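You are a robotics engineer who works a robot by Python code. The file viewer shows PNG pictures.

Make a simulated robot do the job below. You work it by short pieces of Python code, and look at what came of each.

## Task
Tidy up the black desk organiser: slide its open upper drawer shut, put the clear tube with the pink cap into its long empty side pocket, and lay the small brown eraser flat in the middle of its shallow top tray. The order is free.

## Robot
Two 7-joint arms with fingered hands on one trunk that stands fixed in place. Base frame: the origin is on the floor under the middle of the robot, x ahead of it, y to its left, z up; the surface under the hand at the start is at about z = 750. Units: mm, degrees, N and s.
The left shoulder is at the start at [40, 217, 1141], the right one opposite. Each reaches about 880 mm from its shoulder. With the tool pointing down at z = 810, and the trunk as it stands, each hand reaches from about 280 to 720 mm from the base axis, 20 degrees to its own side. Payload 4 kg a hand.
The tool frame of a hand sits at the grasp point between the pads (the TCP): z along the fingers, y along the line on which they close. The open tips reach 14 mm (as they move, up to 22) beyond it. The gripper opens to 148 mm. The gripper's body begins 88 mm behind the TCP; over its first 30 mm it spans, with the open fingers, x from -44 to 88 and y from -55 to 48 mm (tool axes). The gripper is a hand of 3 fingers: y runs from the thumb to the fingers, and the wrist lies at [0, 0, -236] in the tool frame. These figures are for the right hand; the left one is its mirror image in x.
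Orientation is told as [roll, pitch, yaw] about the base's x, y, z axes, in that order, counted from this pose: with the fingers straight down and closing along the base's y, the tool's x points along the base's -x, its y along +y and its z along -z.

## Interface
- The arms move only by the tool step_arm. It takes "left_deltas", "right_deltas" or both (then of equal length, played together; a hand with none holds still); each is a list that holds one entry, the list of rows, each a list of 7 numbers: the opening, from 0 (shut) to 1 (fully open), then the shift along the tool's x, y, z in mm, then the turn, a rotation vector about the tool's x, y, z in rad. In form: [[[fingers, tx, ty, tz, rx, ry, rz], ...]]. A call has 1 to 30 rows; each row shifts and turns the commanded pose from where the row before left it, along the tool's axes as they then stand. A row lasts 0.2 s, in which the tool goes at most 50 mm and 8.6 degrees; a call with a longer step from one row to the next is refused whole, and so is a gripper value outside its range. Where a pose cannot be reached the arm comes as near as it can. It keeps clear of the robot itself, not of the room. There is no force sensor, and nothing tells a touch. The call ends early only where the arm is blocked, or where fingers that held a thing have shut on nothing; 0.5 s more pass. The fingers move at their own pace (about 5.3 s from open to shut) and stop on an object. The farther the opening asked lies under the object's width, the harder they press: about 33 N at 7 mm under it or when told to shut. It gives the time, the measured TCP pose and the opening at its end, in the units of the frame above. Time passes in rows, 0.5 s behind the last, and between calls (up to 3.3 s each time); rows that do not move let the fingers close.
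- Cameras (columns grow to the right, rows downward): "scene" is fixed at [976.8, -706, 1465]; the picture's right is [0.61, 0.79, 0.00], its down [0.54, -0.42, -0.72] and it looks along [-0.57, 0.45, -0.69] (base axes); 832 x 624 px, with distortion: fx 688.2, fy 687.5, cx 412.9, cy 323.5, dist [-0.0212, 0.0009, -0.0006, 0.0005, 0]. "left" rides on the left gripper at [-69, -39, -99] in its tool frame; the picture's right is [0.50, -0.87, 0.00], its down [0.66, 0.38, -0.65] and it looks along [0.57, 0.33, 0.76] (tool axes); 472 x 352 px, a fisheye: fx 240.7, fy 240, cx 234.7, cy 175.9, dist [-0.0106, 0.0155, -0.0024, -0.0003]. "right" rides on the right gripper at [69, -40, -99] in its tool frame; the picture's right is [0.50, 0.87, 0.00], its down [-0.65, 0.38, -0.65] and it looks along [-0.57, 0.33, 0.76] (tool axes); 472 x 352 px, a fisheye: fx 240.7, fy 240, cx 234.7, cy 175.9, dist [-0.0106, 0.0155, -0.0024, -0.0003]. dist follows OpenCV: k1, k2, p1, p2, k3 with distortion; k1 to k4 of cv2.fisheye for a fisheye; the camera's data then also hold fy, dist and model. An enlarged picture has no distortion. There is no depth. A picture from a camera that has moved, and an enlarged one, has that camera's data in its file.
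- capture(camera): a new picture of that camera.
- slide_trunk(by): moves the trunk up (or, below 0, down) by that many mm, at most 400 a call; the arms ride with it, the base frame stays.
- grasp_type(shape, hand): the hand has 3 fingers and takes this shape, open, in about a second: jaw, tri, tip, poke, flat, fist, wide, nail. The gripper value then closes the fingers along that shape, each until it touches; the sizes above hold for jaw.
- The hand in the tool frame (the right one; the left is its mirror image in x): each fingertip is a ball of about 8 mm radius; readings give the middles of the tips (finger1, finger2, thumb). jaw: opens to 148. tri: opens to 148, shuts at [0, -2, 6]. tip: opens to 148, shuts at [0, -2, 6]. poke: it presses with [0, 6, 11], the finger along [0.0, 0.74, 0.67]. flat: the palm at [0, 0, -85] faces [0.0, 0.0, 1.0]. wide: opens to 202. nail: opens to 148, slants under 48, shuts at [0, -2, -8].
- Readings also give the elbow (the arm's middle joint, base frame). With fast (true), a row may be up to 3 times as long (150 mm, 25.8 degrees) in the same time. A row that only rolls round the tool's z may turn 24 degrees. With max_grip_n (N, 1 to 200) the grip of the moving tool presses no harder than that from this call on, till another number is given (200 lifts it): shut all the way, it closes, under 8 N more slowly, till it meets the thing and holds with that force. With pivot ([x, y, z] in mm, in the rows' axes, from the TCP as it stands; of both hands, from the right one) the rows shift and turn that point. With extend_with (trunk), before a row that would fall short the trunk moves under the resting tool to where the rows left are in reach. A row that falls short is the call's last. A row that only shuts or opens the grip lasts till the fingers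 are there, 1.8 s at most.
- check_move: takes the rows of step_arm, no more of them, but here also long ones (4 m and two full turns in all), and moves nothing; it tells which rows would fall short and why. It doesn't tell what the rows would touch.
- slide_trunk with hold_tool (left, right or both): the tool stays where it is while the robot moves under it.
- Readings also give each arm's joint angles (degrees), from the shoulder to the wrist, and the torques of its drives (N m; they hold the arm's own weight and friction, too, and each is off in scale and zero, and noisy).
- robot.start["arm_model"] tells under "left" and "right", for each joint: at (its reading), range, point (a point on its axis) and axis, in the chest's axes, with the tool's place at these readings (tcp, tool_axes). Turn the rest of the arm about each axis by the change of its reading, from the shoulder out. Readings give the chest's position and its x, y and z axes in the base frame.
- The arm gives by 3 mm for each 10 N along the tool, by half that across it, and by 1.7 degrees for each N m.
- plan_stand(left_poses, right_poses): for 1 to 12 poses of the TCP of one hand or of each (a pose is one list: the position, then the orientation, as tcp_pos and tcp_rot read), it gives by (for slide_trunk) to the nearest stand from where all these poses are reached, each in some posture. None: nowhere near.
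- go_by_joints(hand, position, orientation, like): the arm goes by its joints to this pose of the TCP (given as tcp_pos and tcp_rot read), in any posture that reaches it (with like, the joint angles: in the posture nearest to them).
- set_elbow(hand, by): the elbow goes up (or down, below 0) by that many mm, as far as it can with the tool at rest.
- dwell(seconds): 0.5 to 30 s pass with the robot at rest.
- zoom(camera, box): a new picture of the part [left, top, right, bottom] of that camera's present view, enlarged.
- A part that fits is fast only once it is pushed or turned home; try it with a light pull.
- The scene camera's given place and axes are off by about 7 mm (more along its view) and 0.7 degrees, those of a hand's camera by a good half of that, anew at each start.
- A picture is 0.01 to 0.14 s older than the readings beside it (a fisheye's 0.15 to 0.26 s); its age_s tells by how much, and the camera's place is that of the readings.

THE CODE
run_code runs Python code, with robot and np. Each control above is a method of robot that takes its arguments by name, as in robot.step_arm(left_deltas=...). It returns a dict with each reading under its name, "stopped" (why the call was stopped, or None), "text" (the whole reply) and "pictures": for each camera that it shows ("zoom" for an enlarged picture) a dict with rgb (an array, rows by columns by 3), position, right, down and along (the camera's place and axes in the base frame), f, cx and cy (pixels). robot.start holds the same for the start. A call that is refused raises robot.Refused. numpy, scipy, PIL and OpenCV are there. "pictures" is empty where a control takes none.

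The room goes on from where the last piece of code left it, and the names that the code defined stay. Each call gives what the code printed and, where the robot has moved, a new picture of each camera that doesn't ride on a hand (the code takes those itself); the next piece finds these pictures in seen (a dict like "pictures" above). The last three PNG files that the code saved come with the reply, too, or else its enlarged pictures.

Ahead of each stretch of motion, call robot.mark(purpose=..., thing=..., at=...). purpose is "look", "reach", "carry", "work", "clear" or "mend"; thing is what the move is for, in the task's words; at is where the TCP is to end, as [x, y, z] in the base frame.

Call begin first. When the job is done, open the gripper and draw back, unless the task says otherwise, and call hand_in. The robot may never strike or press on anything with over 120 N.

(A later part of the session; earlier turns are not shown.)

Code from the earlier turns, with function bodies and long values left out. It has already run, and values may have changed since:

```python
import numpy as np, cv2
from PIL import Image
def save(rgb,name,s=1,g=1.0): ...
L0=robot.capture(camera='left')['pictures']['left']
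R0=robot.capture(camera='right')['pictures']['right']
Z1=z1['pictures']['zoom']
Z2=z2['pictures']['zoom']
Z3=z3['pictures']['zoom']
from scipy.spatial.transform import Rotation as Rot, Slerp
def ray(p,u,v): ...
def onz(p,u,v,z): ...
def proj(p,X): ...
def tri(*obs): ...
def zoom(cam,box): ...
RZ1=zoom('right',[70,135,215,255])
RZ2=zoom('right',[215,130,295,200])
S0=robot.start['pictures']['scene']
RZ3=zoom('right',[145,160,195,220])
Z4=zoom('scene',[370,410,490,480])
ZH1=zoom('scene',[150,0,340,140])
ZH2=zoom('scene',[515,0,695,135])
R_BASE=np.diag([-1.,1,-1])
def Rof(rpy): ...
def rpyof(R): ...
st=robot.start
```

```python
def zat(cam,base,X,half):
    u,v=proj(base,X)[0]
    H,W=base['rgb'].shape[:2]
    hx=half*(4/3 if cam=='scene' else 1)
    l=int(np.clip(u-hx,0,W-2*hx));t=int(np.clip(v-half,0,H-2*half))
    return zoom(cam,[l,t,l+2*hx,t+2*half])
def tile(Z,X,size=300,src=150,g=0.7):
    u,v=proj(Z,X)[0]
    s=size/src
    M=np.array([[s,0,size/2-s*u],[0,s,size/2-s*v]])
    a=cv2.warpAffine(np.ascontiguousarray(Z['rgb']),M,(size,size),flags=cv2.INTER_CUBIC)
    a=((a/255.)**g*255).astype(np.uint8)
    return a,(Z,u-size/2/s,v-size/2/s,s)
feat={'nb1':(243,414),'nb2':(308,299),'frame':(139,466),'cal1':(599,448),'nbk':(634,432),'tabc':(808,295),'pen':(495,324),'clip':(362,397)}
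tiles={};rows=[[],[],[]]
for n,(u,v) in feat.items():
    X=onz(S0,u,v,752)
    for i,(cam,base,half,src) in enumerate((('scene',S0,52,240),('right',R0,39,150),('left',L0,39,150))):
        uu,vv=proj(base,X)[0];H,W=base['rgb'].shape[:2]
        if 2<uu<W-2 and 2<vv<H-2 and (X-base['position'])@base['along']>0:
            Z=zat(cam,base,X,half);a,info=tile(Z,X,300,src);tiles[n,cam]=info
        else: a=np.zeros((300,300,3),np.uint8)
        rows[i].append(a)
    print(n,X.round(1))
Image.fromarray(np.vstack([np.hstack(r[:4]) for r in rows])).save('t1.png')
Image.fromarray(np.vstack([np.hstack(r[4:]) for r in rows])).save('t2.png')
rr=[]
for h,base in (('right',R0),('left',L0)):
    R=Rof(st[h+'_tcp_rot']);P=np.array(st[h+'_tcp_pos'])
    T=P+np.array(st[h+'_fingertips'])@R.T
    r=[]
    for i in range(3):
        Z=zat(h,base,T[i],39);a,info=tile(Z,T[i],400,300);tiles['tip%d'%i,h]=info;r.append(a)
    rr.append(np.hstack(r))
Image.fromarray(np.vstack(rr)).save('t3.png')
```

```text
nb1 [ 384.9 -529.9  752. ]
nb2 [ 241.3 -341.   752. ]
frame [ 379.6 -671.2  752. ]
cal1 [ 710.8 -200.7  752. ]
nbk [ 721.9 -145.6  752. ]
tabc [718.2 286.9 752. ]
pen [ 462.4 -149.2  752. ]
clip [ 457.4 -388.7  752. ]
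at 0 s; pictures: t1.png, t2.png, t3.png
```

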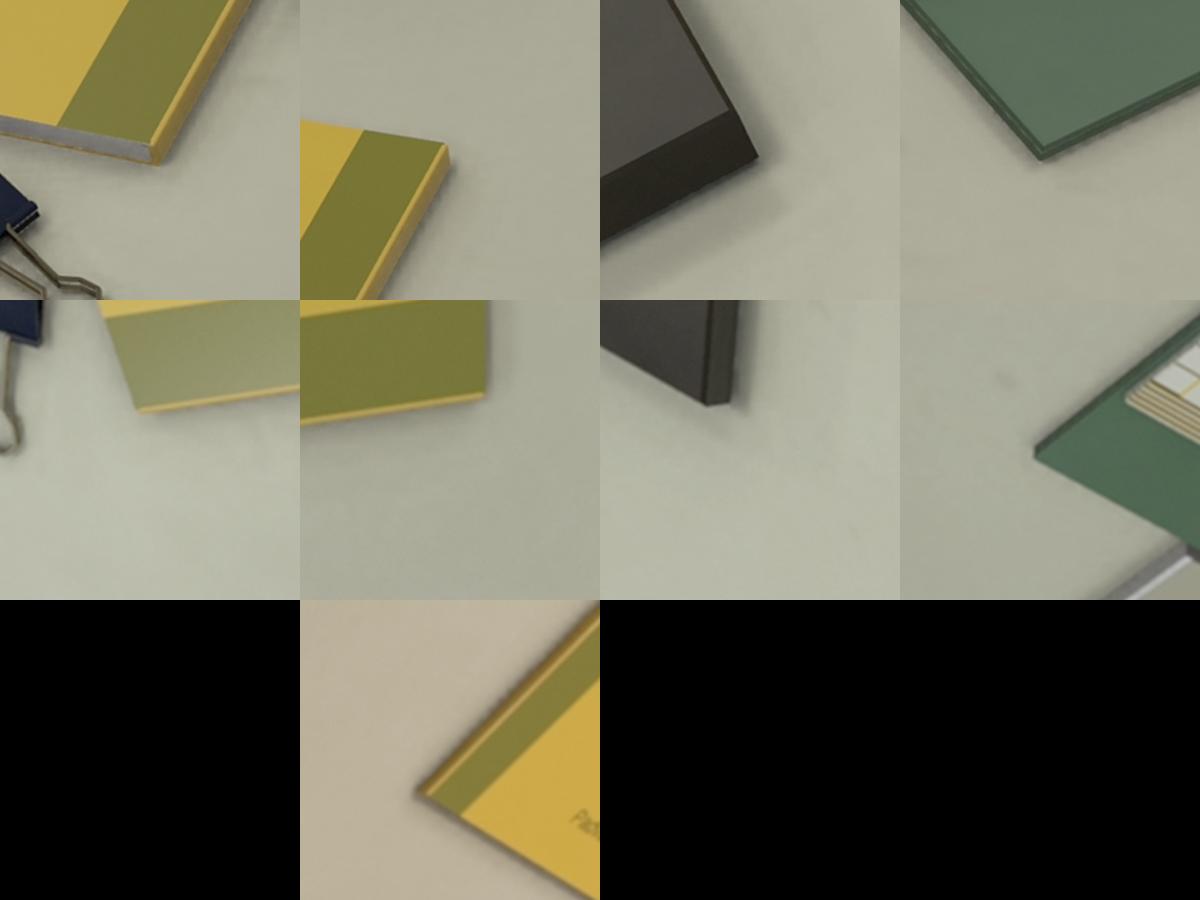

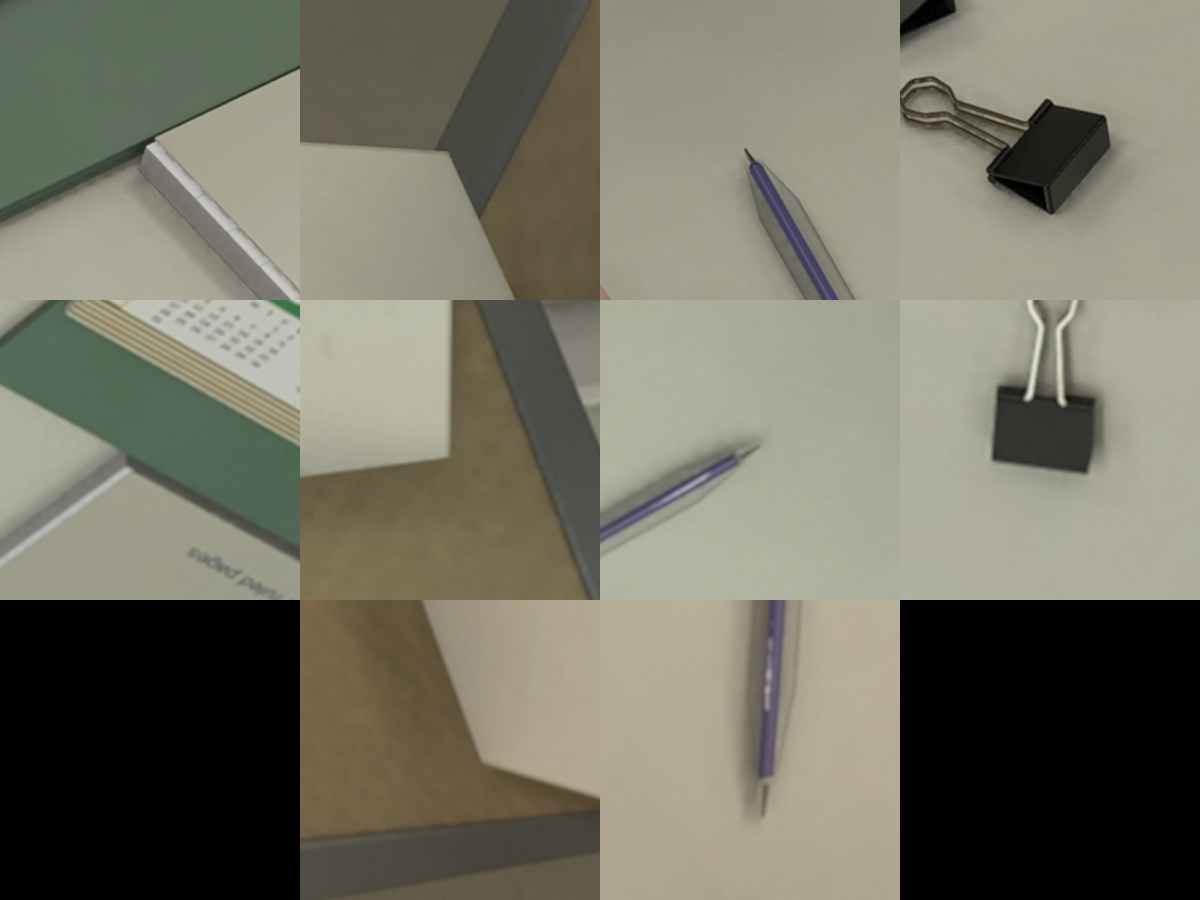

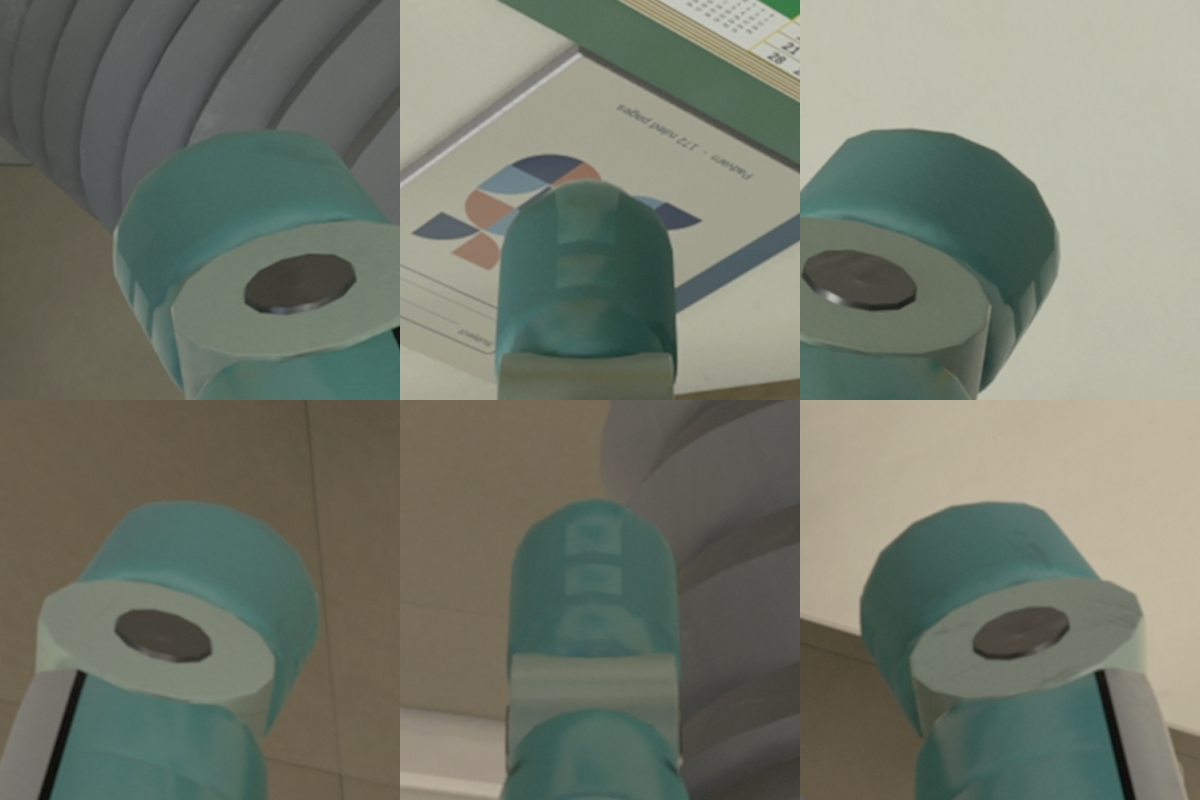

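```python
from scipy.optimize import least_squares
def T_(n,cam,x,y):
    Z,u0,v0,s=tiles[n,cam]; return (cam,Z,u0+x/s,v0+y/s)
OBS={}  # name -> list of (cam,pic,u,v)
OBS['nb1']=[T_('nb1','scene',153,145),T_('nb1','right',139,112)]
OBS['nb2']=[T_('nb2','scene',148,145),T_('nb2','right',185,97),T_('nb2','left',121,193)]
OBS['frameT']=[T_('frame','scene',128,110),T_('frame','right',106,105)]
OBS['frameB']=[T_('frame','scene',159,157),T_('frame','right',131,103)]
OBS['cal1']=[T_('cal1','scene',141,160),T_('cal1','right',135,148)]
OBS['nbk']=[T_('nbk','scene',155,140),T_('nbk','right',131,166)]
OBS['tabc']=[T_('tabc','scene',149,152),T_('tabc','right',149,157),T_('tabc','left',183,163)]
OBS['pen']=[T_('pen','scene',146,149),T_('pen','right',160,145),T_('pen','left',163,216)]
OBS['clipa']=[T_('clip','scene',149,186),T_('clip','right',93,161)]
OBS['clipb']=[T_('clip','scene',205,116),T_('clip','right',188,173)]
OBS['tubeB']=[('scene',Z2,238.5,391),('right',RZ2,207/2,331/2)]
OBS['plug']=[('scene',Z2,407,272),('right',RZ2,413/2,421/2)]
for n,a,b in (('green1',(790,324),(549,641)),('green2',(873,316),(577,662)),('black',(747,577),(467,607)),('red',(919,527),(532,651)),('pa',(924,187),(573,747)),('pb',(931,131),(594,754)),('pred',(955,145),(618,738))):
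    OBS[n]=[('scene',Z1,a[0]/1.5,a[1]/1.5),('right',RZ1,b[0]/2,b[1]/2)]
OBS['drTL']=[('scene',Z4,167/1.5,310/1.5),('right',RZ3,307/2,148/2)]
OBS['drTR']=[('scene',Z4,995/1.5,251/1.5),('right',RZ3,682/2,558/2)]
OBS['divR']=[('scene',Z4,1090/1.5,522/1.5),('right',RZ3,420/2,738/2)]
KN=[] # known: (X,cam,pic,u,v,sigma_mm)
def tipsW(s,h): return np.array(s[h+'_tcp_pos'])+np.array(s[h+'_fingertips'])@Rof(s[h+'_tcp_rot']).T
TR=tipsW(st,'right');TL=tipsW(st,'left')
for X,(u,v) in zip(TR,[(621,456),(1023,720),(155,782)]): KN.append((X,'scene',ZH1,u/1.5,v/1.5,1.2))
for X,(u,v) in zip(TL,[(995,724),(399,476),(222,785)]): KN.append((X,'scene',ZH2,u/1.5,v/1.5,1.2))
for i,(x,y) in enumerate([(277,267),(187,268),(96,267)]): KN.append((TR[i],)+T_('tip%d'%i,'right',x,y)+(1.2,))
for i,(x,y) in enumerate([(156,240),(194,186),(225,241)]): KN.append((TL[i],)+T_('tip%d'%i,'left',x,y)+(1.2,))
ONTAB=['frameB','cal1','tabc']
CAMS=['scene','right','left']
def corr(cam,p,par=None):
    c=(CAL if par is None else par)[cam]
    A=np.stack([p['right'],p['down'],p['along']],1)
    q=dict(p); q['position']=np.array(p['position'])+A@c[:3]
    B=A@Rot.from_rotvec(np.radians(c[3:])).as_matrix()
    q['right'],q['down'],q['along']=B[:,0],B[:,1],B[:,2]
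    return q
def BA(verbose=True):
    global CAL,PTS,ZT
    names=list(OBS)
    X0=np.concatenate([tri(*[(o[1],o[2],o[3]) for o in OBS[n]])[0] for n in names])
    def res(x,rep=False):
        par={c:x[6*i:6*i+6] for i,c in enumerate(CAMS)};zt=x[18];P=x[19:].reshape(-1,3);r=[]
        for c in CAMS:
            k=1 if c=='scene' else .6
            r+=list(par[c]/(k*np.array([4,4,8,.45,.45,.45])))
        r.append((zt-750)/4)
        for n,X in zip(names,P):
            e=[]
            for cam,p,u,v in OBS[n]:
                o,d=ray(corr(cam,p,par),u,v);w=np.cross(X-o,d);r+=list(w/0.7);e.append(round(float(np.linalg.norm(w)),1))
            if n in ONTAB: r.append((X[2]-zt)/0.6)
            if rep: print(n,X.round(1),e)
        for X,cam,p,u,v,s in KN:
            o,d=ray(corr(cam,p,par),u,v);w=np.cross(X-o,d);r+=list(w/s)
            if rep: print('known',cam,round(float(np.linalg.norm(w)),1),end='; ')
        return np.array(r)
    sol=least_squares(res,np.concatenate([np.zeros(18),[750],X0]),loss='soft_l1',f_scale=2)
    x=sol.x;CAL={c:x[6*i:6*i+6] for i,c in enumerate(CAMS)};ZT=x[18];PTS=dict(zip(names,x[19:].reshape(-1,3)))
    if verbose: res(x,True)
    print('\n',{c:CAL[c].round(2) for c in CAMS},ZT)
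BA()
```

```text
nb1 [ 373.2 -531.3  751.7] [0.0, 0.0]
nb2 [ 226.8 -340.6  749. ] [1.0, 0.5, 0.8]
frameT [ 366.  -673.5  760.8] [0.7, 0.7]
frameB [ 366.8 -673.1  747.9] [0.0, 0.0]
cal1 [ 702.2 -205.6  748. ] [0.2, 0.2]
nbk [ 714.4 -151.2  753.8] [0.7, 0.7]
tabc [710.4 281.8 747.8] [0.6, 0.4, 0.8]
pen [ 452.5 -151.8  750.3] [0.1, 0.1, 0.1]
clipa [ 456.4 -397.3  754.2] [0.1, 0.1]
clipb [ 449.3 -380.1  754.4] [0.0, 0.0]
tubeB [ 475.7 -287.4  756.8] [0.1, 0.1]
plug [ 472.7 -240.1  758.5] [0.3, 0.3]
green1 [ 716.8 -406.2  878.2] [0.2, 0.2]
green2 [ 726.7 -390.2  878.1] [0.3, 0.3]
black [ 747.4 -445.   853.6] [0.2, 0.2]
red [ 762.9 -408.7  856.4] [0.3, 0.3]
pa [ 727.2 -380.2  918.9] [0.2, 0.2]
pb [ 719.8 -371.4  923.6] [0.1, 0.1]
pred [ 720.6 -363.2  912.7] [0.1, 0.1]
drTL [ 556.9 -428.5  820. ] [0.2, 0.2]
drTR [ 608.5 -349.8  820.1] [0.0, 0.0]
divR [ 651.5 -374.8  836.3] [0.1, 0.1]
known scene 1.5; known scene 0.4; known scene 1.3; known scene 0.7; known scene 0.6; known scene 1.0; known right 4.4; known right 1.8; known right 3.5; known left 6.2; known left 0.4; known left 5.6; 
 {'scene': array([-2.63,  0.4 ,  3.16,  0.24, -0.27,  0.45]), 'right': array([ 1.85, -6.22,  6.84,  0.13,  0.1 , -0.15]), 'left': array([ 0.11,  0.02, -3.62, -0.02,  0.16, -0.03])} 747.8923827801793
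at 0 s; pictures: none, as the robot has not moved
```

```python
for q in (tiles['tip0','right'][0],RZ1,RZ2): print({k:v for k,v in q.items() if k!='rgb'})
```

```text
{'position': array([ 196.9, -446.2, 1225.8]), 'right': array([-5.002e-01,  8.659e-01, -7.000e-04]), 'down': array([0.6563, 0.3797, 0.6521]), 'along': array([ 0.5649,  0.3257, -0.7581]), 'f': 831.7, 'cx': -364.1, 'cy': 581.7, 'age_s': 0.205}
{'position': array([ 196.9, -446.2, 1225.8]), 'right': array([-5.002e-01,  8.659e-01, -7.000e-04]), 'down': array([0.6563, 0.3797, 0.6521]), 'along': array([ 0.5649,  0.3257, -0.7581]), 'f': 609.1, 'cx': 521.9, 'cy': 172.8, 'age_s': 0.205}
{'position': array([ 196.9, -446.2, 1225.8]), 'right': array([-5.002e-01,  8.659e-01, -7.000e-04]), 'down': array([0.6563, 0.3797, 0.6521]), 'along': array([ 0.5649,  0.3257, -0.7581]), 'f': 1379.1, 'cx': 114.0, 'cy': 301.5, 'age_s': 0.205}
at 0 s; pictures: none, as the robot has not moved
```

```python
sil={('right',0):[(113,255),(128,195),(160,162),(215,133),(275,128),(325,146)],
('right',2):[(260,255),(250,210),(225,175),(180,146),(120,129),(60,133)],
('right',1):[(188,179),(130,200),(105,245),(245,203),(270,250)],
('left',0):[(319,220),(305,172),(270,132),(225,108),(180,101),(130,107)],
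('left',2):[(61,215),(70,170),(95,133),(140,108),(190,102),(240,108)],
('left',1):[(195,99),(140,120),(113,165),(250,120),(275,165)]}
KN=KN[:6]
for (h,i),pts in sil.items():
    X=(TR if h=='right' else TL)[i]
    Z=tiles['tip%d'%i,h][0]
    D=np.array([ray(*T_('tip%d'%i,h,x,y)[1:])[1] for x,y in pts])
    ang=np.arcsin(8/np.linalg.norm(X-Z['position']))
    f=lambda c: np.degrees(np.arccos(D@ray(*T_('tip%d'%i,h,*c)[1:])[1])-ang)
    s=least_squares(f,[np.mean([p[0] for p in pts]),max(p[1] for p in pts)])
    print(h,i,s.x.round(0),f(s.x).round(2))
    KN.append((X,)+T_('tip%d'%i,h,*s.x)+(1.0,))
BA()
```

```text
right 0 [220. 216.] [ 0.46  0.11 -0.14 -0.15  0.08  0.48]
right 2 [152. 220.] [ 0.38  0.1  -0.07 -0.23 -0.03  0.48]
right 1 [187. 253.] [-0.1   0.07  0.24  0.03  0.26]
left 0 [215. 192.] [ 0.3   0.04 -0.11 -0.12 -0.03  0.37]
left 2 [158. 189.] [ 0.12  0.03  0.05 -0.09 -0.14  0.27]
left 1 [194. 173.] [-0.08  0.01  0.22  0.04  0.2 ]
nb1 [ 373.4 -531.7  753.3] [0.2, 0.2]
nb2 [ 226.8 -340.9  751.1] [0.5, 0.3, 0.4]
frameT [ 366.1 -674.   762.5] [0.3, 0.3]
frameB [ 366.9 -673.6  749.4] [0.4, 0.5]
cal1 [ 702.2 -206.3  749.4] [0.2, 0.2]
nbk [ 714.5 -151.9  755.1] [0.7, 0.7]
tabc [710.8 281.1 749.2] [0.3, 0.2, 0.2]
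pen [ 452.7 -152.4  752.3] [0.3, 0.2, 0.3]
clipa [ 456.7 -397.7  755.8] [0.1, 0.1]
clipb [ 449.7 -380.5  756. ] [0.1, 0.1]
tubeB [ 476.  -287.8  758.4] [0.3, 0.3]
plug [ 473.  -240.5  760.1] [0.5, 0.5]
green1 [ 717.1 -406.9  879.6] [0.2, 0.2]
green2 [ 727.  -390.9  879.5] [0.3, 0.3]
black [ 747.5 -445.7  855. ] [0.2, 0.2]
red [ 763.1 -409.3  857.7] [0.3, 0.3]
pa [ 727.6 -380.9  920.3] [0.2, 0.2]
pb [ 720.1 -372.1  925.1] [0.2, 0.2]
pred [ 721.  -363.9  914.1] [0.1, 0.1]
drTL [ 557.3 -429.   821.6] [0.2, 0.2]
drTR [ 608.9 -350.4  821.6] [0.0, 0.0]
divR [ 651.9 -375.4  837.8] [0.2, 0.2]
known scene 0.5; known scene 0.4; known scene 0.6; known scene 0.8; known scene 0.5; known scene 0.7; known right 0.4; known right 0.3; known right 0.2; known left 0.7; known left 0.6; known left 0.6; 
 {'scene': array([-2.75,  0.75,  2.6 ,  0.3 , -0.28,  0.48]), 'right': array([ 1.06, -3.04,  5.19,  0.32,  0.13, -0.05]), 'left': array([ 0.53,  2.71, -4.82,  0.2 ,  0.15,  0.01])} 749.3161179235863
at 0 s; pictures: none, as the robot has not moved
```

```python
cZ1=corr('scene',Z1);cZ2=corr('scene',Z2);cZ3=corr('scene',Z3);cZ4=corr('scene',Z4);cS0=corr('scene',S0)
cRZ1=corr('right',RZ1);cRZ2=corr('right',RZ2);cRZ3=corr('right',RZ3)
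ZR=837.8
a=onz(cZ4,158/1.5,592/1.5,ZR);b=onz(cZ4,1090/1.5,522/1.5,ZR)
U=(b-a)/np.linalg.norm(b-a);V=np.array([U[1],-U[0],0]);O=(a+b)/2;O[2]=0;EZ=np.array([0,0,1.])
print(a,b,np.degrees(np.arctan2(U[1],U[0])),O)
def loc(X): X=np.array(X);return np.array([(X-O)@U,(X-O)@V,X[2]]).round(1)
def W(u,v,z): return O+u*U+v*V+z*EZ
def onplane(p,u,v,X0,n):
    o,d=ray(p,u,v);return o+d*((X0-o)@n)/(d@n)
for n,(u,v) in dict(divLf=(290,211),divRf=(690,183),divLb=(311,553),divLb_in=(306,553),divRb=(749,528),backmid=(545,545),backmid2=(557,660),leftb=(106,573),left1=(96,280),left1in=(104,280),left2=(94,650),right1=(893,230),right2=(985,590),back1=(150,698),back2=(940,637),front1=(150,218),front1in=(150,225),front2=(830,169)).items():
    print(n,loc(onz(cZ1,u/1.5,v/1.5,ZR)))
for n in PTS:
    if n[:2] in('gr','bl','re','pa','pb','pr','dr','di'): print(n,loc(PTS[n]))
print('pocket floor',loc(onplane(cZ1,230/1.5,411/1.5,W(0,2,0),V)))
print('tray floor',loc(onplane(cZ4,180/1.5,667/1.5,W(0,2,0),V)),loc(onplane(cZ4,1075/1.5,603/1.5,W(0,2,0),V)))
vd=loc(PTS['drTL'])[1]
for u,v in [(362,20),(715,425),(510,185),(580,272),(530,250)]: print('drawer front',loc(onplane(cRZ3,u/2,v/2,W(0,vd,0),V)))
for u,v in [(32,266),(108,115),(437,678),(478,510)]: print('front face',loc(onplane(cRZ3,u/2,v/2,W(0,0,0),V)))
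print('yellow',[ (loc(t[0]),t[1]) for t in (tri((cZ1,137/1.5,568/1.5),(cRZ1,283/2,397/2)),tri((cZ1,475/1.5,542/1.5),(cRZ1,419/2,508/2)))])
print('pink',[ (loc(t[0]),t[1]) for t in (tri((cZ1,138/1.5,675/1.5),(cRZ1,223/2,439/2)),tri((cZ1,490/1.5,650/1.5),(cRZ1,361/2,544/2)))])
for h in (11,12,13):
    print(h,'eraser sleeve top',[loc(onz(cZ3,u,v,ZT+h)) for u,v in [(318,360),(531,323),(282,247),(490,213)]])
print('eraser bottom',[loc(onz(cZ3,u,v,ZT)) for u,v in [(312,396),(522,359)]])
print('eraser ends',[loc(onz(cZ3,u,v,ZT+11)) for u,v in [(254,262),(503,222),(539,318),(288,366)]])
# fingers
cH=corr('scene',ZH1);R=Rof(st['right_tcp_rot']);P=np.array(st['right_tcp_pos'])
for nm,rad,pts in (('f2',np.array([-.866,.5,0]),[(705,110),(895,402),(982,605),(1023,720)]),('th',np.array([0,-1.,0]),[(280,130),(168,445),(148,662),(155,782)])):
    n=R@np.cross(rad,[0,0,1])
    for u,v in pts:
        X=R.T@(onplane(cH,u/1.5,v/1.5,P,n)-P);print(nm,round(X@rad,1),round(X[2],1))
```

```text
[ 597.36877748 -458.78883619  837.8       ] [ 651.83878313 -375.59785468  837.8       ] 56.78488342114021 [ 624.6037803  -417.19334544    0.        ]
divLf [-5.010e+01  8.000e-01  8.378e+02]
divRf [ 49.8   1.4 837.8]
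divLb [-50.4  94.3 837.8]
divLb_in [-51.6  94.2 837.8]
divRb [ 48.8  97.  837.8]
backmid [  2.3  97.1 837.8]
backmid2 [  1.7 124.9 837.8]
leftb [-96.6  95.1 837.8]
left1 [-98.2  16.8 837.8]
left1in [-96.2  17.  837.8]
left2 [-99.4 113.5 837.8]
right1 [ 97.3  19.9 837.8]
right2 [ 98.6 116.8 837.8]
back1 [-87.4 125.8 837.8]
back2 [ 86.3 127.  837.8]
front1 [-8.470e+01 -2.000e-01  8.378e+02]
front1in [-84.7   1.9 837.8]
front2 [8.520e+01 4.000e-01 8.378e+02]
green1 [ 59.3  71.7 879.6]
green2 [ 78.1  71.3 879.5]
black [ 43.5 118.5 855. ]
red [ 82.4 111.5 857.7]
pa [ 86.8  66.3 920.3]
pb [ 90.   55.3 925.1]
pred [ 97.4  51.5 914.1]
drTL [-46.7 -49.8 821.6]
drTR [ 47.3 -49.7 821.6]
divR [ 4.990e+01 -1.000e-01  8.378e+02]
pocket floor [-69.3   2.  752.3]
tray floor [-47.9   2.  826.9] [ 48.4   2.  826.2]
drawer front [-46.3 -49.8 789.9]
drawer front [ 47.6 -49.8 790.3]
drawer front [ -9.4 -49.8 789.2]
drawer front [  9.6 -49.8 790.5]
drawer front [ -1.6 -49.8 796.8]
front face [-48.1   0.  823.1]
front face [-47.4   0.  786.1]
front face [ 50.    0.  824.8]
front face [ 48.    0.  787.5]
yellow [(array([-89.4,  98.4, 844.5]), [0.2, 0.2]), (array([-13.4,  98.6, 844.7]), [0.5, 0.5])]
pink [(array([-88.5, 129. , 854.4]), [0.3, 0.3]), (array([-13.2, 129.6, 854. ]), [0.5, 0.5])]
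11 eraser sleeve top [array([134.9,  75.9, 760.3]), array([167.8,  72.8, 760.3]), array([133.9,  57.2, 760.3]), array([166.5,  54.3, 760.3])]
12 eraser sleeve top [array([134.6,  76.4, 761.3]), array([167.5,  73.3, 761.3]), array([133.6,  57.7, 761.3]), array([166.2,  54.9, 761.3])]
13 eraser sleeve top [array([134.4,  76.9, 762.3]), array([167.2,  73.9, 762.3]), array([133.3,  58.3, 762.3]), array([165.8,  55.5, 762.3])]
eraser bottom [array([135.5,  75.7, 749.3]), array([168.3,  72.6, 749.3])]
eraser ends [array([129.1,  59.2, 760.3]), array([168. ,  56. , 760.3]), array([169.2,  72.1, 760.3]), array([130.2,  76.4, 760.3])]
f2 38.2 -88.0
f2 65.8 -45.8
f2 77.4 -13.5
f2 82.6 5.8
th 37.2 -88.4
th 66.7 -46.4
th 78.7 -13.7
th 82.6 6.0
at 0 s; pictures: none, as the robot has not moved
```

```python
tb=PTS['tubeB'].copy();tp=PTS['plug'].copy();ta=(tp-tb)/np.linalg.norm(tp-tb)
print(ta,np.linalg.norm(tp-tb))
def circ(c,ax,r,n=60):
    e1=np.cross(ax,[0.01,0.02,1.]);e1/=np.linalg.norm(e1);e2=np.cross(ax,e1)
    t=np.linspace(0,2*np.pi,n);return c+r*(np.outer(np.cos(t),e1)+np.outer(np.sin(t),e2))
def overlay(p,curves,name,s=1.5,g=0.7,pts=()):
    a=((p['rgb']/255.)**g*255).astype(np.uint8)
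    a=cv2.resize(a,None,fx=s,fy=s,interpolation=cv2.INTER_CUBIC)
    for c in curves:
        q=proj(p,c)*s
        cv2.polylines(a,[np.round(q*8).astype(np.int32)],False,(255,0,0),1,cv2.LINE_AA,3)
    for X in pts:
        q=proj(p,X)[0]*s
        if np.abs(q).max()<1e4: cv2.drawMarker(a,(int(q[0]),int(q[1])),(255,255,0),cv2.MARKER_CROSS,10)
    if name: Image.fromarray(a).save(name)
    return a
cs=[circ(tb,ta,9.7),circ(tb+ta*62,ta,12),circ(tb+ta*72,ta,12),circ(tb+ta*75,ta,9)]
overlay(cZ2,cs,'a.png');overlay(cRZ2,cs,'b.png',2);
```

```text
[-0.06270451  0.99737567  0.03619267] 47.425246626415
at 0 s; pictures: a.png, b.png
```

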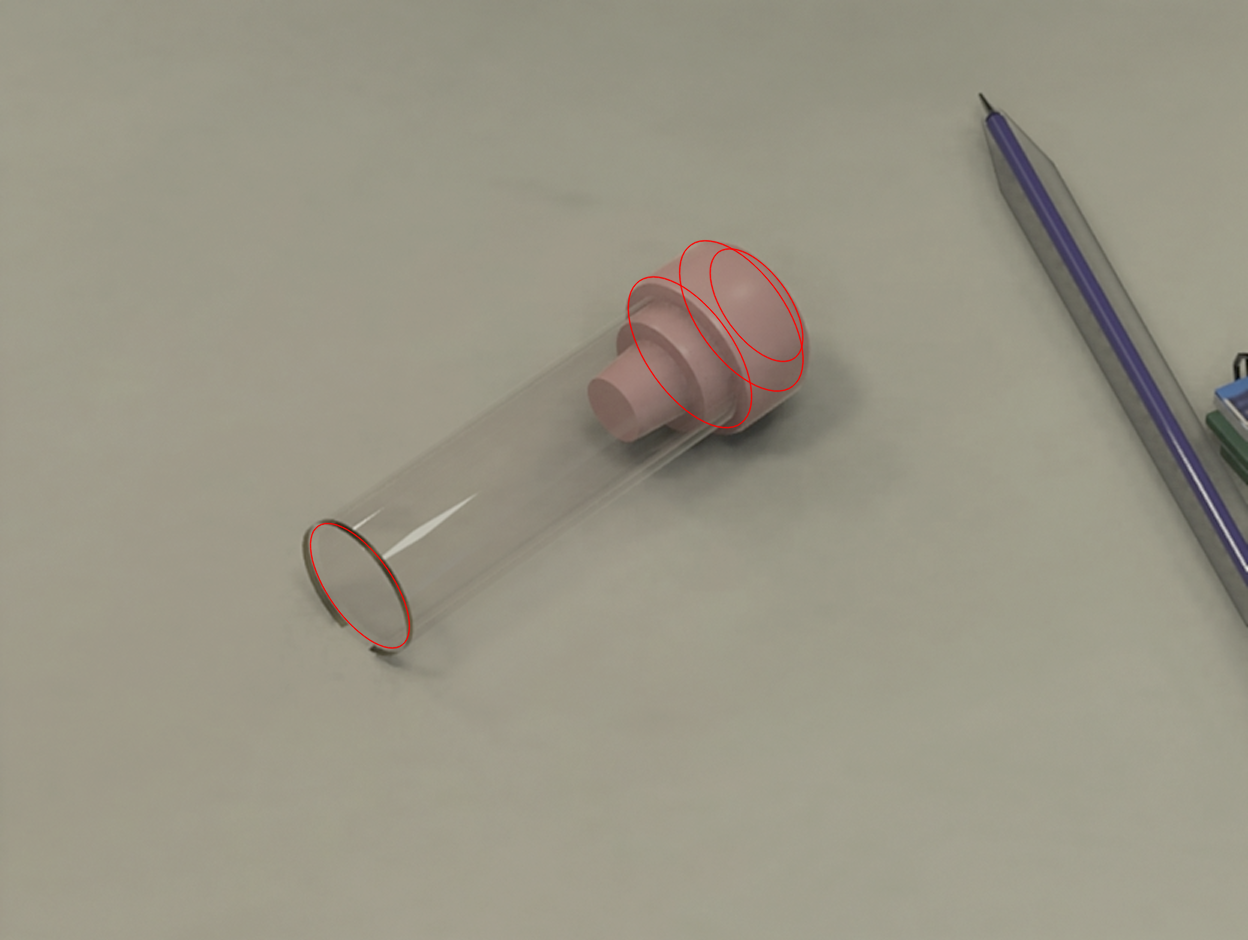

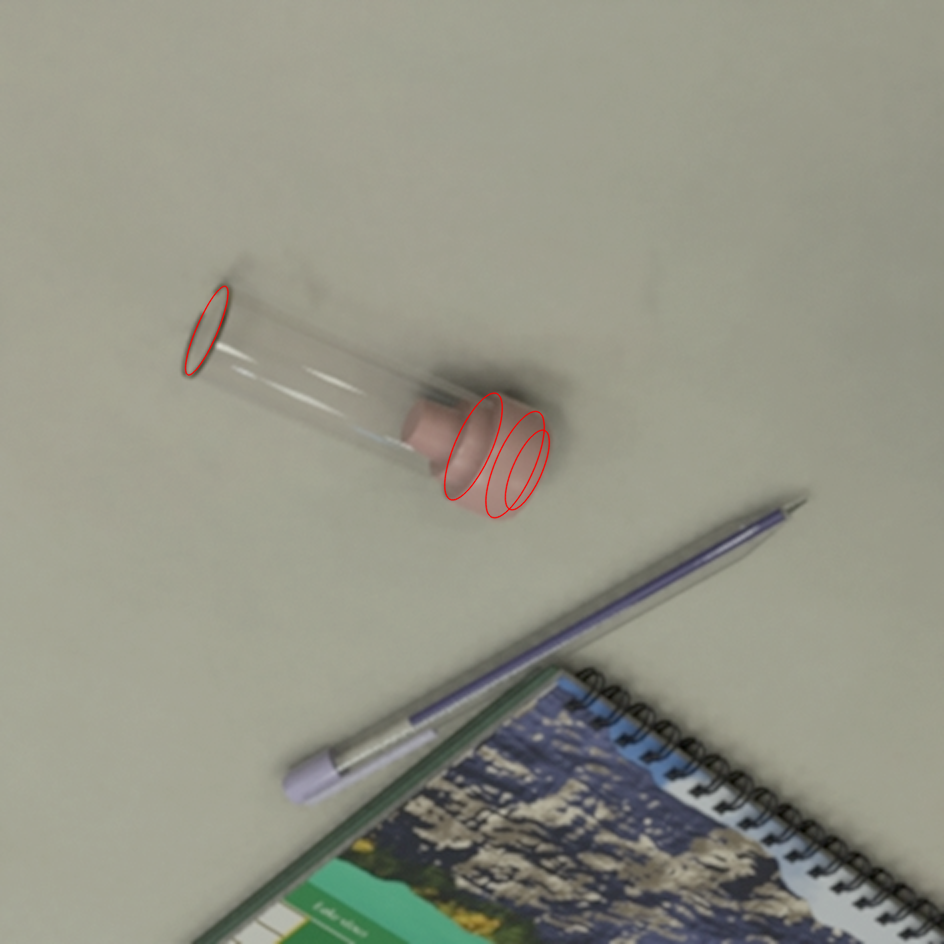

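```python
Z5=zoom('scene',[480,315,590,397]);cZ5=corr('scene',Z5);save(Z5['rgb'],'Z5.png',1.5,0.7)
E3={'f1':np.array([.866,.5,0]),'f2':np.array([-.866,.5,0]),'th':np.array([0,-1.,0])}
def fchain(r):
    def ch(s):
        an=np.radians(np.array([34,20,13])*(1-s)+np.array([3.3,-30.9,-48])*s)
        p=[np.array([38.,-88])]
        for L,a in zip((50.5,34.5,20.2),an): p.append(p[-1]+L*np.array([np.sin(a),np.cos(a)]))
        return np.array(p)
    ss=np.linspace(0,1,41);rs=[ch(s)[-1,0] for s in ss]
    return ch(np.interp(-r,-np.array(rs),ss))
def orient(az,t,third,roll=0):
    a,t=np.radians(az),np.radians(t);h=np.array([np.cos(a),np.sin(a),0])
    zw=np.sin(t)*h-np.cos(t)*EZ;ew=np.cos(t)*h+np.sin(t)*EZ
    e=E3[third]/np.linalg.norm(E3[third])
    R=np.stack([ew,np.cross(zw,ew),zw],1)@np.stack([e,np.cross(EZ,e),EZ],1).T
    return Rot.from_rotvec(h*np.radians(roll)).as_matrix()@R
def pinchpt(r,third): return -0.5*r*E3[third]+EZ*fchain(r)[-1,1]
def p6(P,R): return [float(x) for x in list(P)+list(rpyof(R))]
azU=np.degrees(np.arctan2(U[1],U[0]));azV=azU-90
azT=np.degrees(np.arctan2(-ta[1],-ta[0]))
Rt=orient(azT,58,'th');capc=tb+ta*67;capc[2]=ZT+12.2
Pt=capc-Rt@pinchpt(23.3,'th')
poses={'tube':p6(Pt,Rt)}
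for roll in (0,-6,6):
    Rp=orient(azU+180,-30,'th',roll);Pp=W(-81,44,752.3+67)-Rp@pinchpt(23.3,'th');poses['pocket%d'%roll]=p6(Pp,Rp)
for t in (35,40,45):
    Re=orient(azV-3,t,'f2');Pe=W(155,65,ZT+8.5)-Re@pinchpt(32.3,'f2');poses['er%d'%t]=p6(Pe,Re)
for n,q in poses.items():
    wr=np.array(q[:3])-236*Rof(q[3:])[:,2]
    print(n,np.round(q,1),wr.round(0),np.linalg.norm(wr-[40,-217,1141]).round(0),robot.plan_stand(right_poses=[q])['text'])
print('short pencil',loc(tri((cZ1,750/1.5,330/1.5),(cRZ3,177/2,930/2))[0]))
```

```text
tube [ 471.6 -218.1  777.1  -58.     0.     3.6] [459. -18. 902.] 522.0 by: 100.0
pocket0 [ 608.6 -522.   822.8   30.     0.   -33.2] [ 544. -621. 1027.] 656.0 by: None
pocket-6 [ 608.9 -522.2  822.8   30.     6.   -33.2] [ 562. -633. 1026.] 677.0 by: None
pocket6 [ 608.3 -521.8  822.8   30.    -6.   -33.2] [ 526. -609. 1026.] 635.0 by: None
er35 [ 768.8 -326.7  777.3   19.3  -29.8  -71.4] [ 660. -247.  971.] 643.0 by: None
er40 [ 767.4 -325.7  777.8   22.8  -33.8  -73.2] [ 645. -236.  959.] 632.0 by: -200.0
er45 [ 766.  -324.6  778.1   26.6  -37.8  -75.4] [ 631. -226.  945.] 623.0 by: -200.0
short pencil [ 57.1  52.7 851.2]
at 0 s; pictures: scene, Z5.png
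```

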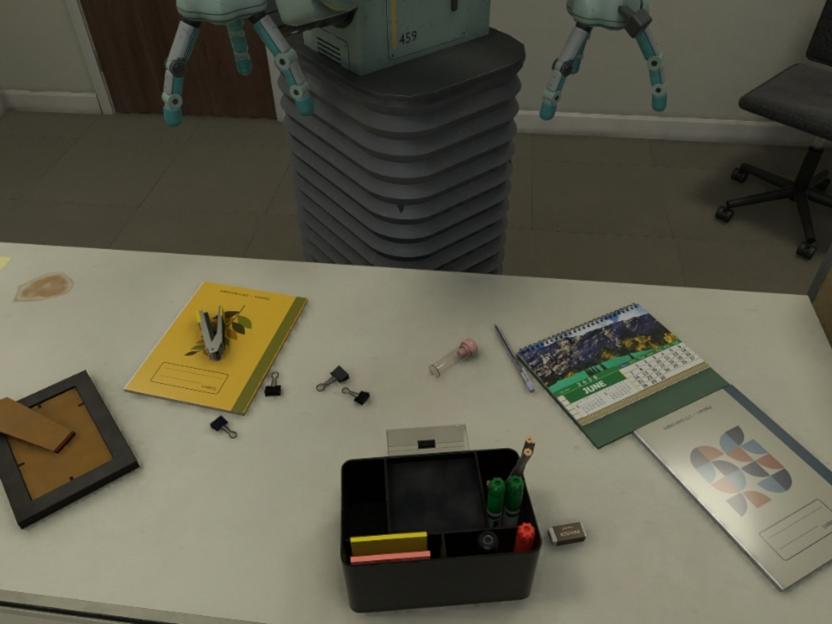

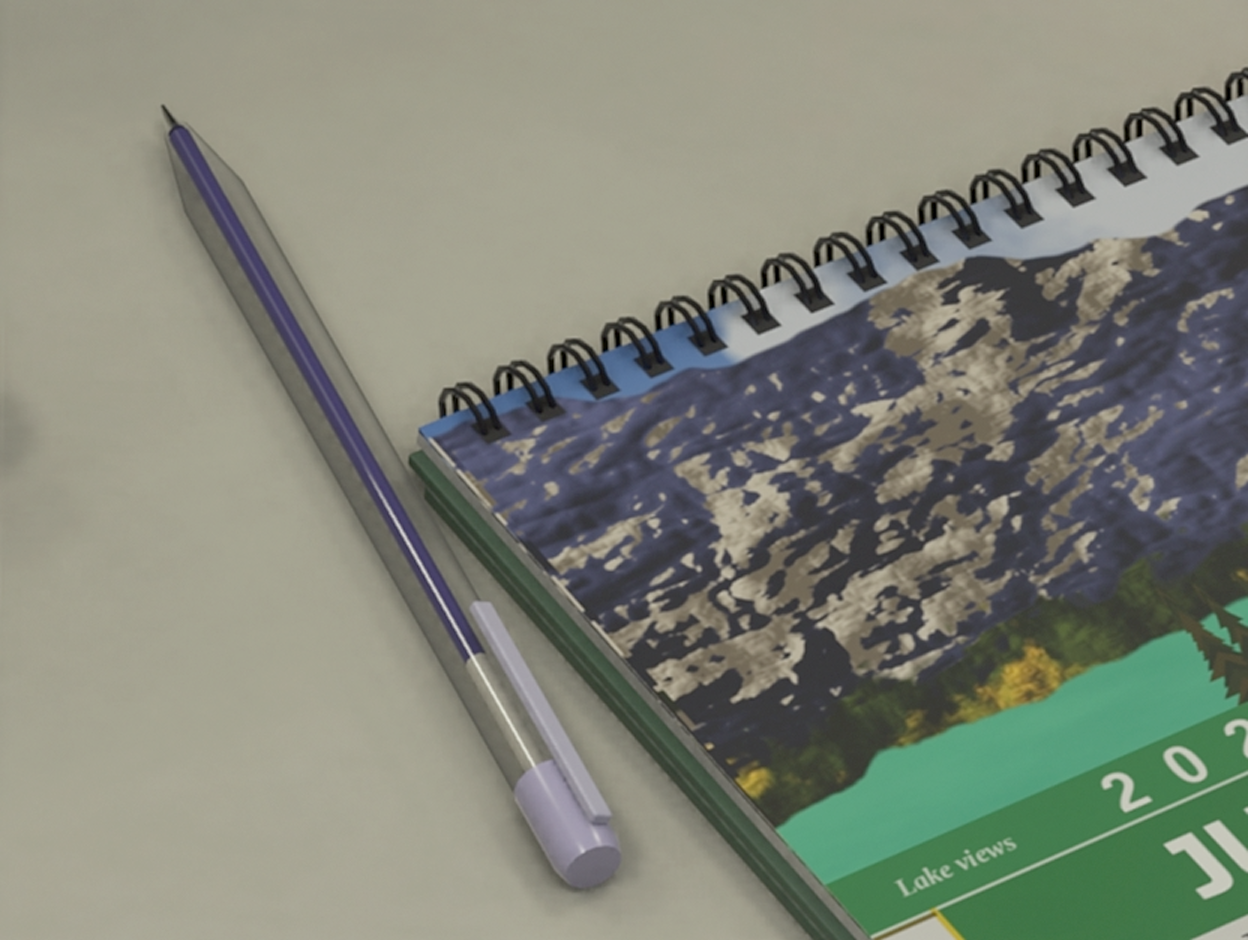

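```python
print('cal corner',tri((cZ5,420/1.5,430/1.5),(cRZ2,562/2,676/2)),'pen cap',tri((cZ5,590/1.5,865/1.5),(cRZ2,290/2,790/2)))
AM=robot.start['arm_model']['right']
def FK(q,chest=None):
    s=cur if chest is None else chest
    C=np.array(s['chest position']);CA=np.array(s['chest axes']).T
    R=np.eye(3);t=np.zeros(3);pts=[]
    for i in range(7):
        a=np.array(AM['axis'][i]);a=a/np.linalg.norm(a);p=np.array(AM['point'][i])
        pts.append(R@p+t)
        Ri=Rot.from_rotvec(a*np.radians(q[i]-AM['at'][i])).as_matrix()
        t=R@(p-Ri@p)+t;R=R@Ri
    P=R@np.array(AM['tcp'])+t;Rw=R@np.array(AM['tool_axes']).T
    return C+CA@P,CA@Rw,np.array([C+CA@p for p in pts])
cur=robot.start
RNG=np.array(AM['range'])
def IK(P,R,q0,dz=0):
    ch={'chest position':np.array(cur['chest position'])+dz*EZ,'chest axes':cur['chest axes']}
    def f(q):
        p,r,_=FK(q,ch);return np.concatenate([p-P,200*Rot.from_matrix(r@R.T).as_rotvec(),0.01*(q-q0)])
    s=least_squares(f,np.clip(q0,RNG[:,0]+.1,RNG[:,1]-.1),bounds=(RNG[:,0],RNG[:,1]))
    return s.x,np.linalg.norm(f(s.x)[:6]),FK(s.x,ch)[2]
def deltas(P0,R0,way):
    rows=[]
    for P,R,g in way:
        rows.append([float(g)]+[float(x) for x in R0.T@(P-P0)]+[float(x) for x in Rot.from_matrix(R0.T@R).as_rotvec()])
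        P0,R0=P,R
    return rows
Pc=np.array(cur['right_tcp_pos']);Rc=Rof(cur['right_tcp_rot'])
def chk(way): 
    return robot.check_move(right_deltas=[deltas(Pc,Rc,way)])['text']
print(chk([(Pt+[0,25,90],Rt,.3),(Pt,Rt,.2)]))
q=np.array(cur['right_joint angles'])
sl=Slerp([0,1],Rot.from_matrix([Rc,Rt]))
for s in np.linspace(0,1,6):
    q,e,pts=IK(Pc+(Pt-Pc)*s,sl(s).as_matrix(),q);print(q.round(0),round(e,1),pts[3].round(0),pts[5].round(0))
```

```text
cal corner (array([ 519.4, -170.4,  755.5]), [0.3, 0.3]) pen cap (array([ 583. , -203.9,  753.1]), [0.3, 0.3])
right hand would fall short: row 1, 2 (row 1: joint 2, 6 at its end (1 is at the shoulder); short by 276.0 mm and 40.0 degrees; another posture of the arm reaches the last pose; with extend_with the robot looks for a place from which the rows are in reach)
right fingertips at the last pose, as now bent (base frame): [[399.0, -205.0, 742.0], [541.0, -196.0, 742.0], [474.0, -266.0, 846.0]]
[113. -14.  66. 123.  11. 124. -70.] 0.0 [ 367. -152. 1295.] [ 267. -405. 1361.]
[ 87. -23.  51. 133.  17. 139. -78.] 0.0 [ 386.  -95. 1141.] [ 306. -320. 1286.]
[ 57. -23.  30. 134.  12. 164. -81.] 24.8 [342. -88. 979.] [ 347. -256. 1202.]
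[ 32. -23.   6. 127.  26. 164. -47.] 13.7 [243. -77. 870.] [ 381. -158. 1099.]
[ 23. -18.  -8. 110.  32. 164. -20.] 0.0 [ 204. -101.  834.] [ 421.  -85. 1009.]
[ 25. -12. -22.  84.  40. 164.   7.] 0.0 [ 213. -130.  830.] [459. -19. 902.]
at 0 s; pictures: scene
```

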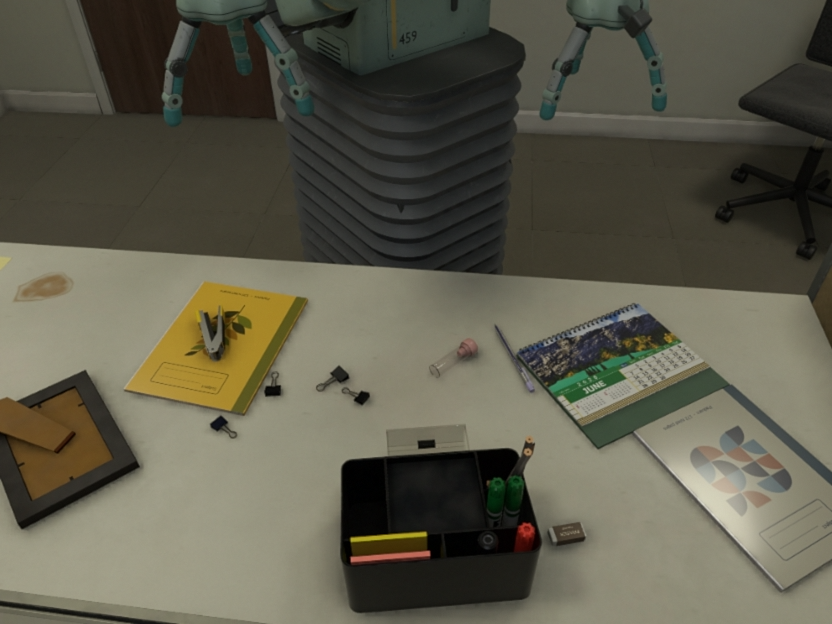

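```python
rng=np.random.default_rng(0)
def scan(P,R,n=40,dz=0,show=8):
    out=[]
    for k in range(n):
        q0=rng.uniform(RNG[:,0],RNG[:,1]);q0[5]=abs(q0[5])
        q,e,pts=IK(P,R,q0,dz)
        if e<0.5: out.append((np.minimum(q-RNG[:,0],RNG[:,1]-q).min(),q,pts[3]))
    out.sort(key=lambda o:o[1][2])
    for o in out[::max(1,len(out)//show)]: print('  ',round(o[0]),o[1].round(0),o[2].round(0))
print('cap end');scan(Pt,Rt)
Rb=orient(azT+180,58,'f1');Pb=tb+ta*7-Rb@pinchpt(21,'f1')
print('bottom end');scan(Pb,Rb)
Re=orient(azV-3,45,'f2');Pe=W(155,65,ZT+8.5)-Re@pinchpt(32.3,'f2')
print('eraser');scan(Pe,Re)
for q4 in (2,10,20,30,40,50):
    q=np.array([80,0,0,q4,0,60,0.]);p=FK(q)[2];print(q4,np.linalg.norm(p[5]-p[1]).round(1),np.linalg.norm(p[4]-p[1]).round(1))
```

```text
cap end
   0 [  92.   -4. -147.   84.  128. -111.   29.] [ 404. -172. 1129.]
   0 [  92.   -5. -147.   84. -124.  111.  137.] [ 404. -172. 1129.]
   2 [  91.   -3. -145.   84. -128.  114.  135.] [ 405. -180. 1123.]
   3 [  82.    6. -126.   84. -161.  142.  115.] [ 400. -232. 1072.]
   0 [  81.    7. -125.   84. -164.  144.  113.] [ 399. -235. 1069.]
   0 [  81.    7. -125.   84. -164.  144.  113.] [ 399. -235. 1069.]
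   0 [ 22. -23.  -7.  84.  52. 131.  29.] [191. -71. 841.]
   0 [  22.  -23.   -7.   84.  -32. -131.  -56.] [191. -71. 841.]
bottom end
   0 [  88.   46. -147.   65.  -10.   77.   81.] [ 303. -470. 1106.]
   19 [  81.   52. -128.   65.  -26.   76.   92.] [ 279. -489. 1083.]
   52 [ 64.  56. -95.  65. -52.  81. 104.] [ 247. -501. 1038.]
   62 [ 49.  54. -66.  65. -73.  90. 110.] [ 227. -496.  995.]
   19 [  34.   45.  -30.   65.  145. -109.    1.] [ 212. -466.  934.]
   0 [  30.   27.    8.   65. -164.  151.   85.] [ 227. -387.  876.]
   19 [ 79.   5. 125.  65.  40. 145.  14.] [ 392. -274. 1057.]
   11 [ 84.   9. 136.  65.  41. 130.  25.] [ 393. -296. 1082.]
   0 [ 88.  14. 147.  65.  38. 118.  33.] [ 389. -322. 1103.]
eraser
   0 [  87.   11. -147.   42. -116.   46. -155.] [ 400. -270. 1095.]
   6 [  86.   12. -141.   42. -121.   48. -156.] [ 398. -277. 1090.]
   39 [ 62.  16. -58.  42.  34. -73.  29.] [ 364. -294.  988.]
   29 [ 54.   6. -15.  42.   3. -73.   9.] [ 353. -245.  952.]
   12 [ 58. -11.  40.  42. 108.  57. 132.] [ 359. -167.  968.]
   7 [ 66. -16.  70.  42. -69. -43. -28.] [ 371. -142. 1003.]
   6 [ 72. -17.  91.  42.  73.  34. 132.] [ 381. -138. 1030.]
   9 [ 81. -14. 122.  42.  36.  22. 149.] [ 394. -150. 1070.]
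2 644.1 455.2
10 646.0 458.3
20 644.0 460.2
30 637.2 459.9
40 625.6 457.2
50 609.4 452.4
at 0 s; pictures: none, as the robot has not moved
```

```python
def pp(pt,R,r,third): return pt-R@pinchpt(r,third)
capc=tb+ta*67;capc[2]=ZT+10
botc=tb+ta*7;botc[2]=ZT+9
RC=orient(azT,40,'th');PC=pp(capc,RC,23.3,'th')
RB=orient(azT+180,40,'f1');PB=pp(botc,RB,21,'f1')
print('C');scan(PC,RC,60,show=12)
RCp=orient(azV+180,-30,'th');PCp=pp(W(-74,65,848),RCp,23.3,'th')
RBp=orient(azV+180,-30,'f1');PBp=pp(W(-74,65,848),RBp,21,'f1')
Rd=orient(azV,50,'f2');Pd0=W(0,-85,812);Pd1=W(0,-16,812)
up=lambda P,h:P+h*EZ
Ptr=pp(W(0,48,835),Re,32.3,'f2')
tail=[(up(Pd0,60),Rd,.1),(Pd0,Rd,.1),(Pd1,Rd,.1),(Pd0,Rd,.1),(W(160,-60,830),Re,.4),(Pe,Re,.4),(W(160,-40,900),Re,.4),(W(0,-20,900),Re,.4),(Ptr,Re,.4)]
print('C',chk([(up(PC,80),RC,.3),(PC,RC,.2),(up(PC,100),RC,.2),(up(PCp,90),RCp,.2),(PCp,RCp,.2)]+tail))
print('B',chk([(up(PB,80),RB,.3),(PB,RB,.2),(up(PB,100),RB,.2),(up(PBp,90),RBp,.2),(PBp,RBp,.2)]+tail))
print('tail,C',chk(tail+[(up(Ptr,60),Re,.3),(up(PC,80),RC,.3),(PC,RC,.2),(up(PC,100),RC,.2),(up(PCp,90),RCp,.2),(PCp,RCp,.2)]))
print('tail,B',chk(tail+[(up(Ptr,60),Re,.3),(up(PB,80),RB,.3),(PB,RB,.2),(up(PB,100),RB,.2),(up(PBp,90),RBp,.2),(PBp,RBp,.2)]))
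```

```text
C
   0 [ 100.    4. -147.   95. -113.   87.  146.] [ 404. -223. 1183.]
   0 [ 100.    4. -147.   95. -113.   87.  146.] [ 404. -223. 1183.]
   19 [  91.   14. -128.   95.  116. -111.   27.] [ 401. -283. 1128.]
   13 [  85.   18. -118.   95. -151.  125.  124.] [ 393. -305. 1093.]
   0 [  79.   20. -110.   95. -164.  136.  115.] [ 385. -317. 1065.]
   0 [  79.   20. -110.   95. -164.  136.  115.] [ 385. -317. 1065.]
   0 [  79.   20. -110.   95. -164.  136.  115.] [ 385. -317. 1065.]
   0 [ 69.  22. -94.  95. 162. 164.  85.] [ 365. -327. 1013.]
   0 [ 25. -14. -10.  95.  50. 164.  -2.] [ 216. -123.  834.]
   0 [ 24. -23.   0.  95.  61. 138.  14.] [205. -74. 847.]
   0 [  24.  -23.    0.   95.  -14. -138.  -61.] [205. -74. 847.]
   0 [ 24. -23.   0.  95.  61. 138.  14.] [205. -74. 847.]
C right hand would fall short: row 1, 2, 3, 4 (row 1: joint 2, 6 at its end (1 is at the shoulder); short by 256.0 mm and 27.0 degrees; another posture of the arm reaches the last pose; with extend_with the robot looks for a place from which the rows are in reach)
right fingertips at the last pose, as now bent (base frame): [[688.0, -372.0, 825.0], [716.0, -481.0, 912.0], [604.0, -487.0, 825.0]]
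B every row is in reach
right fingertips at the last pose, as now bent (base frame): [[688.0, -372.0, 826.0], [716.0, -481.0, 913.0], [604.0, -487.0, 825.0]]
tail,C right hand would fall short: row 11, 12, 13, 14 (row 11: joint 5, 6 at its end (1 is at the shoulder); short by 64.0 mm and 19.0 degrees; another posture of the arm reaches the last pose; with extend_with the robot looks for a place from which the rows are in reach)
right fingertips at the last pose, as now bent (base frame): [[696.0, -467.0, 870.0], [618.0, -586.0, 870.0], [568.0, -468.0, 808.0]]
tail,B every row is in reach
right fingertips at the last pose, as now bent (base frame): [[569.0, -469.0, 809.0], [697.0, -468.0, 870.0], [619.0, -587.0, 870.0]]
at 0 s; pictures: scene
```

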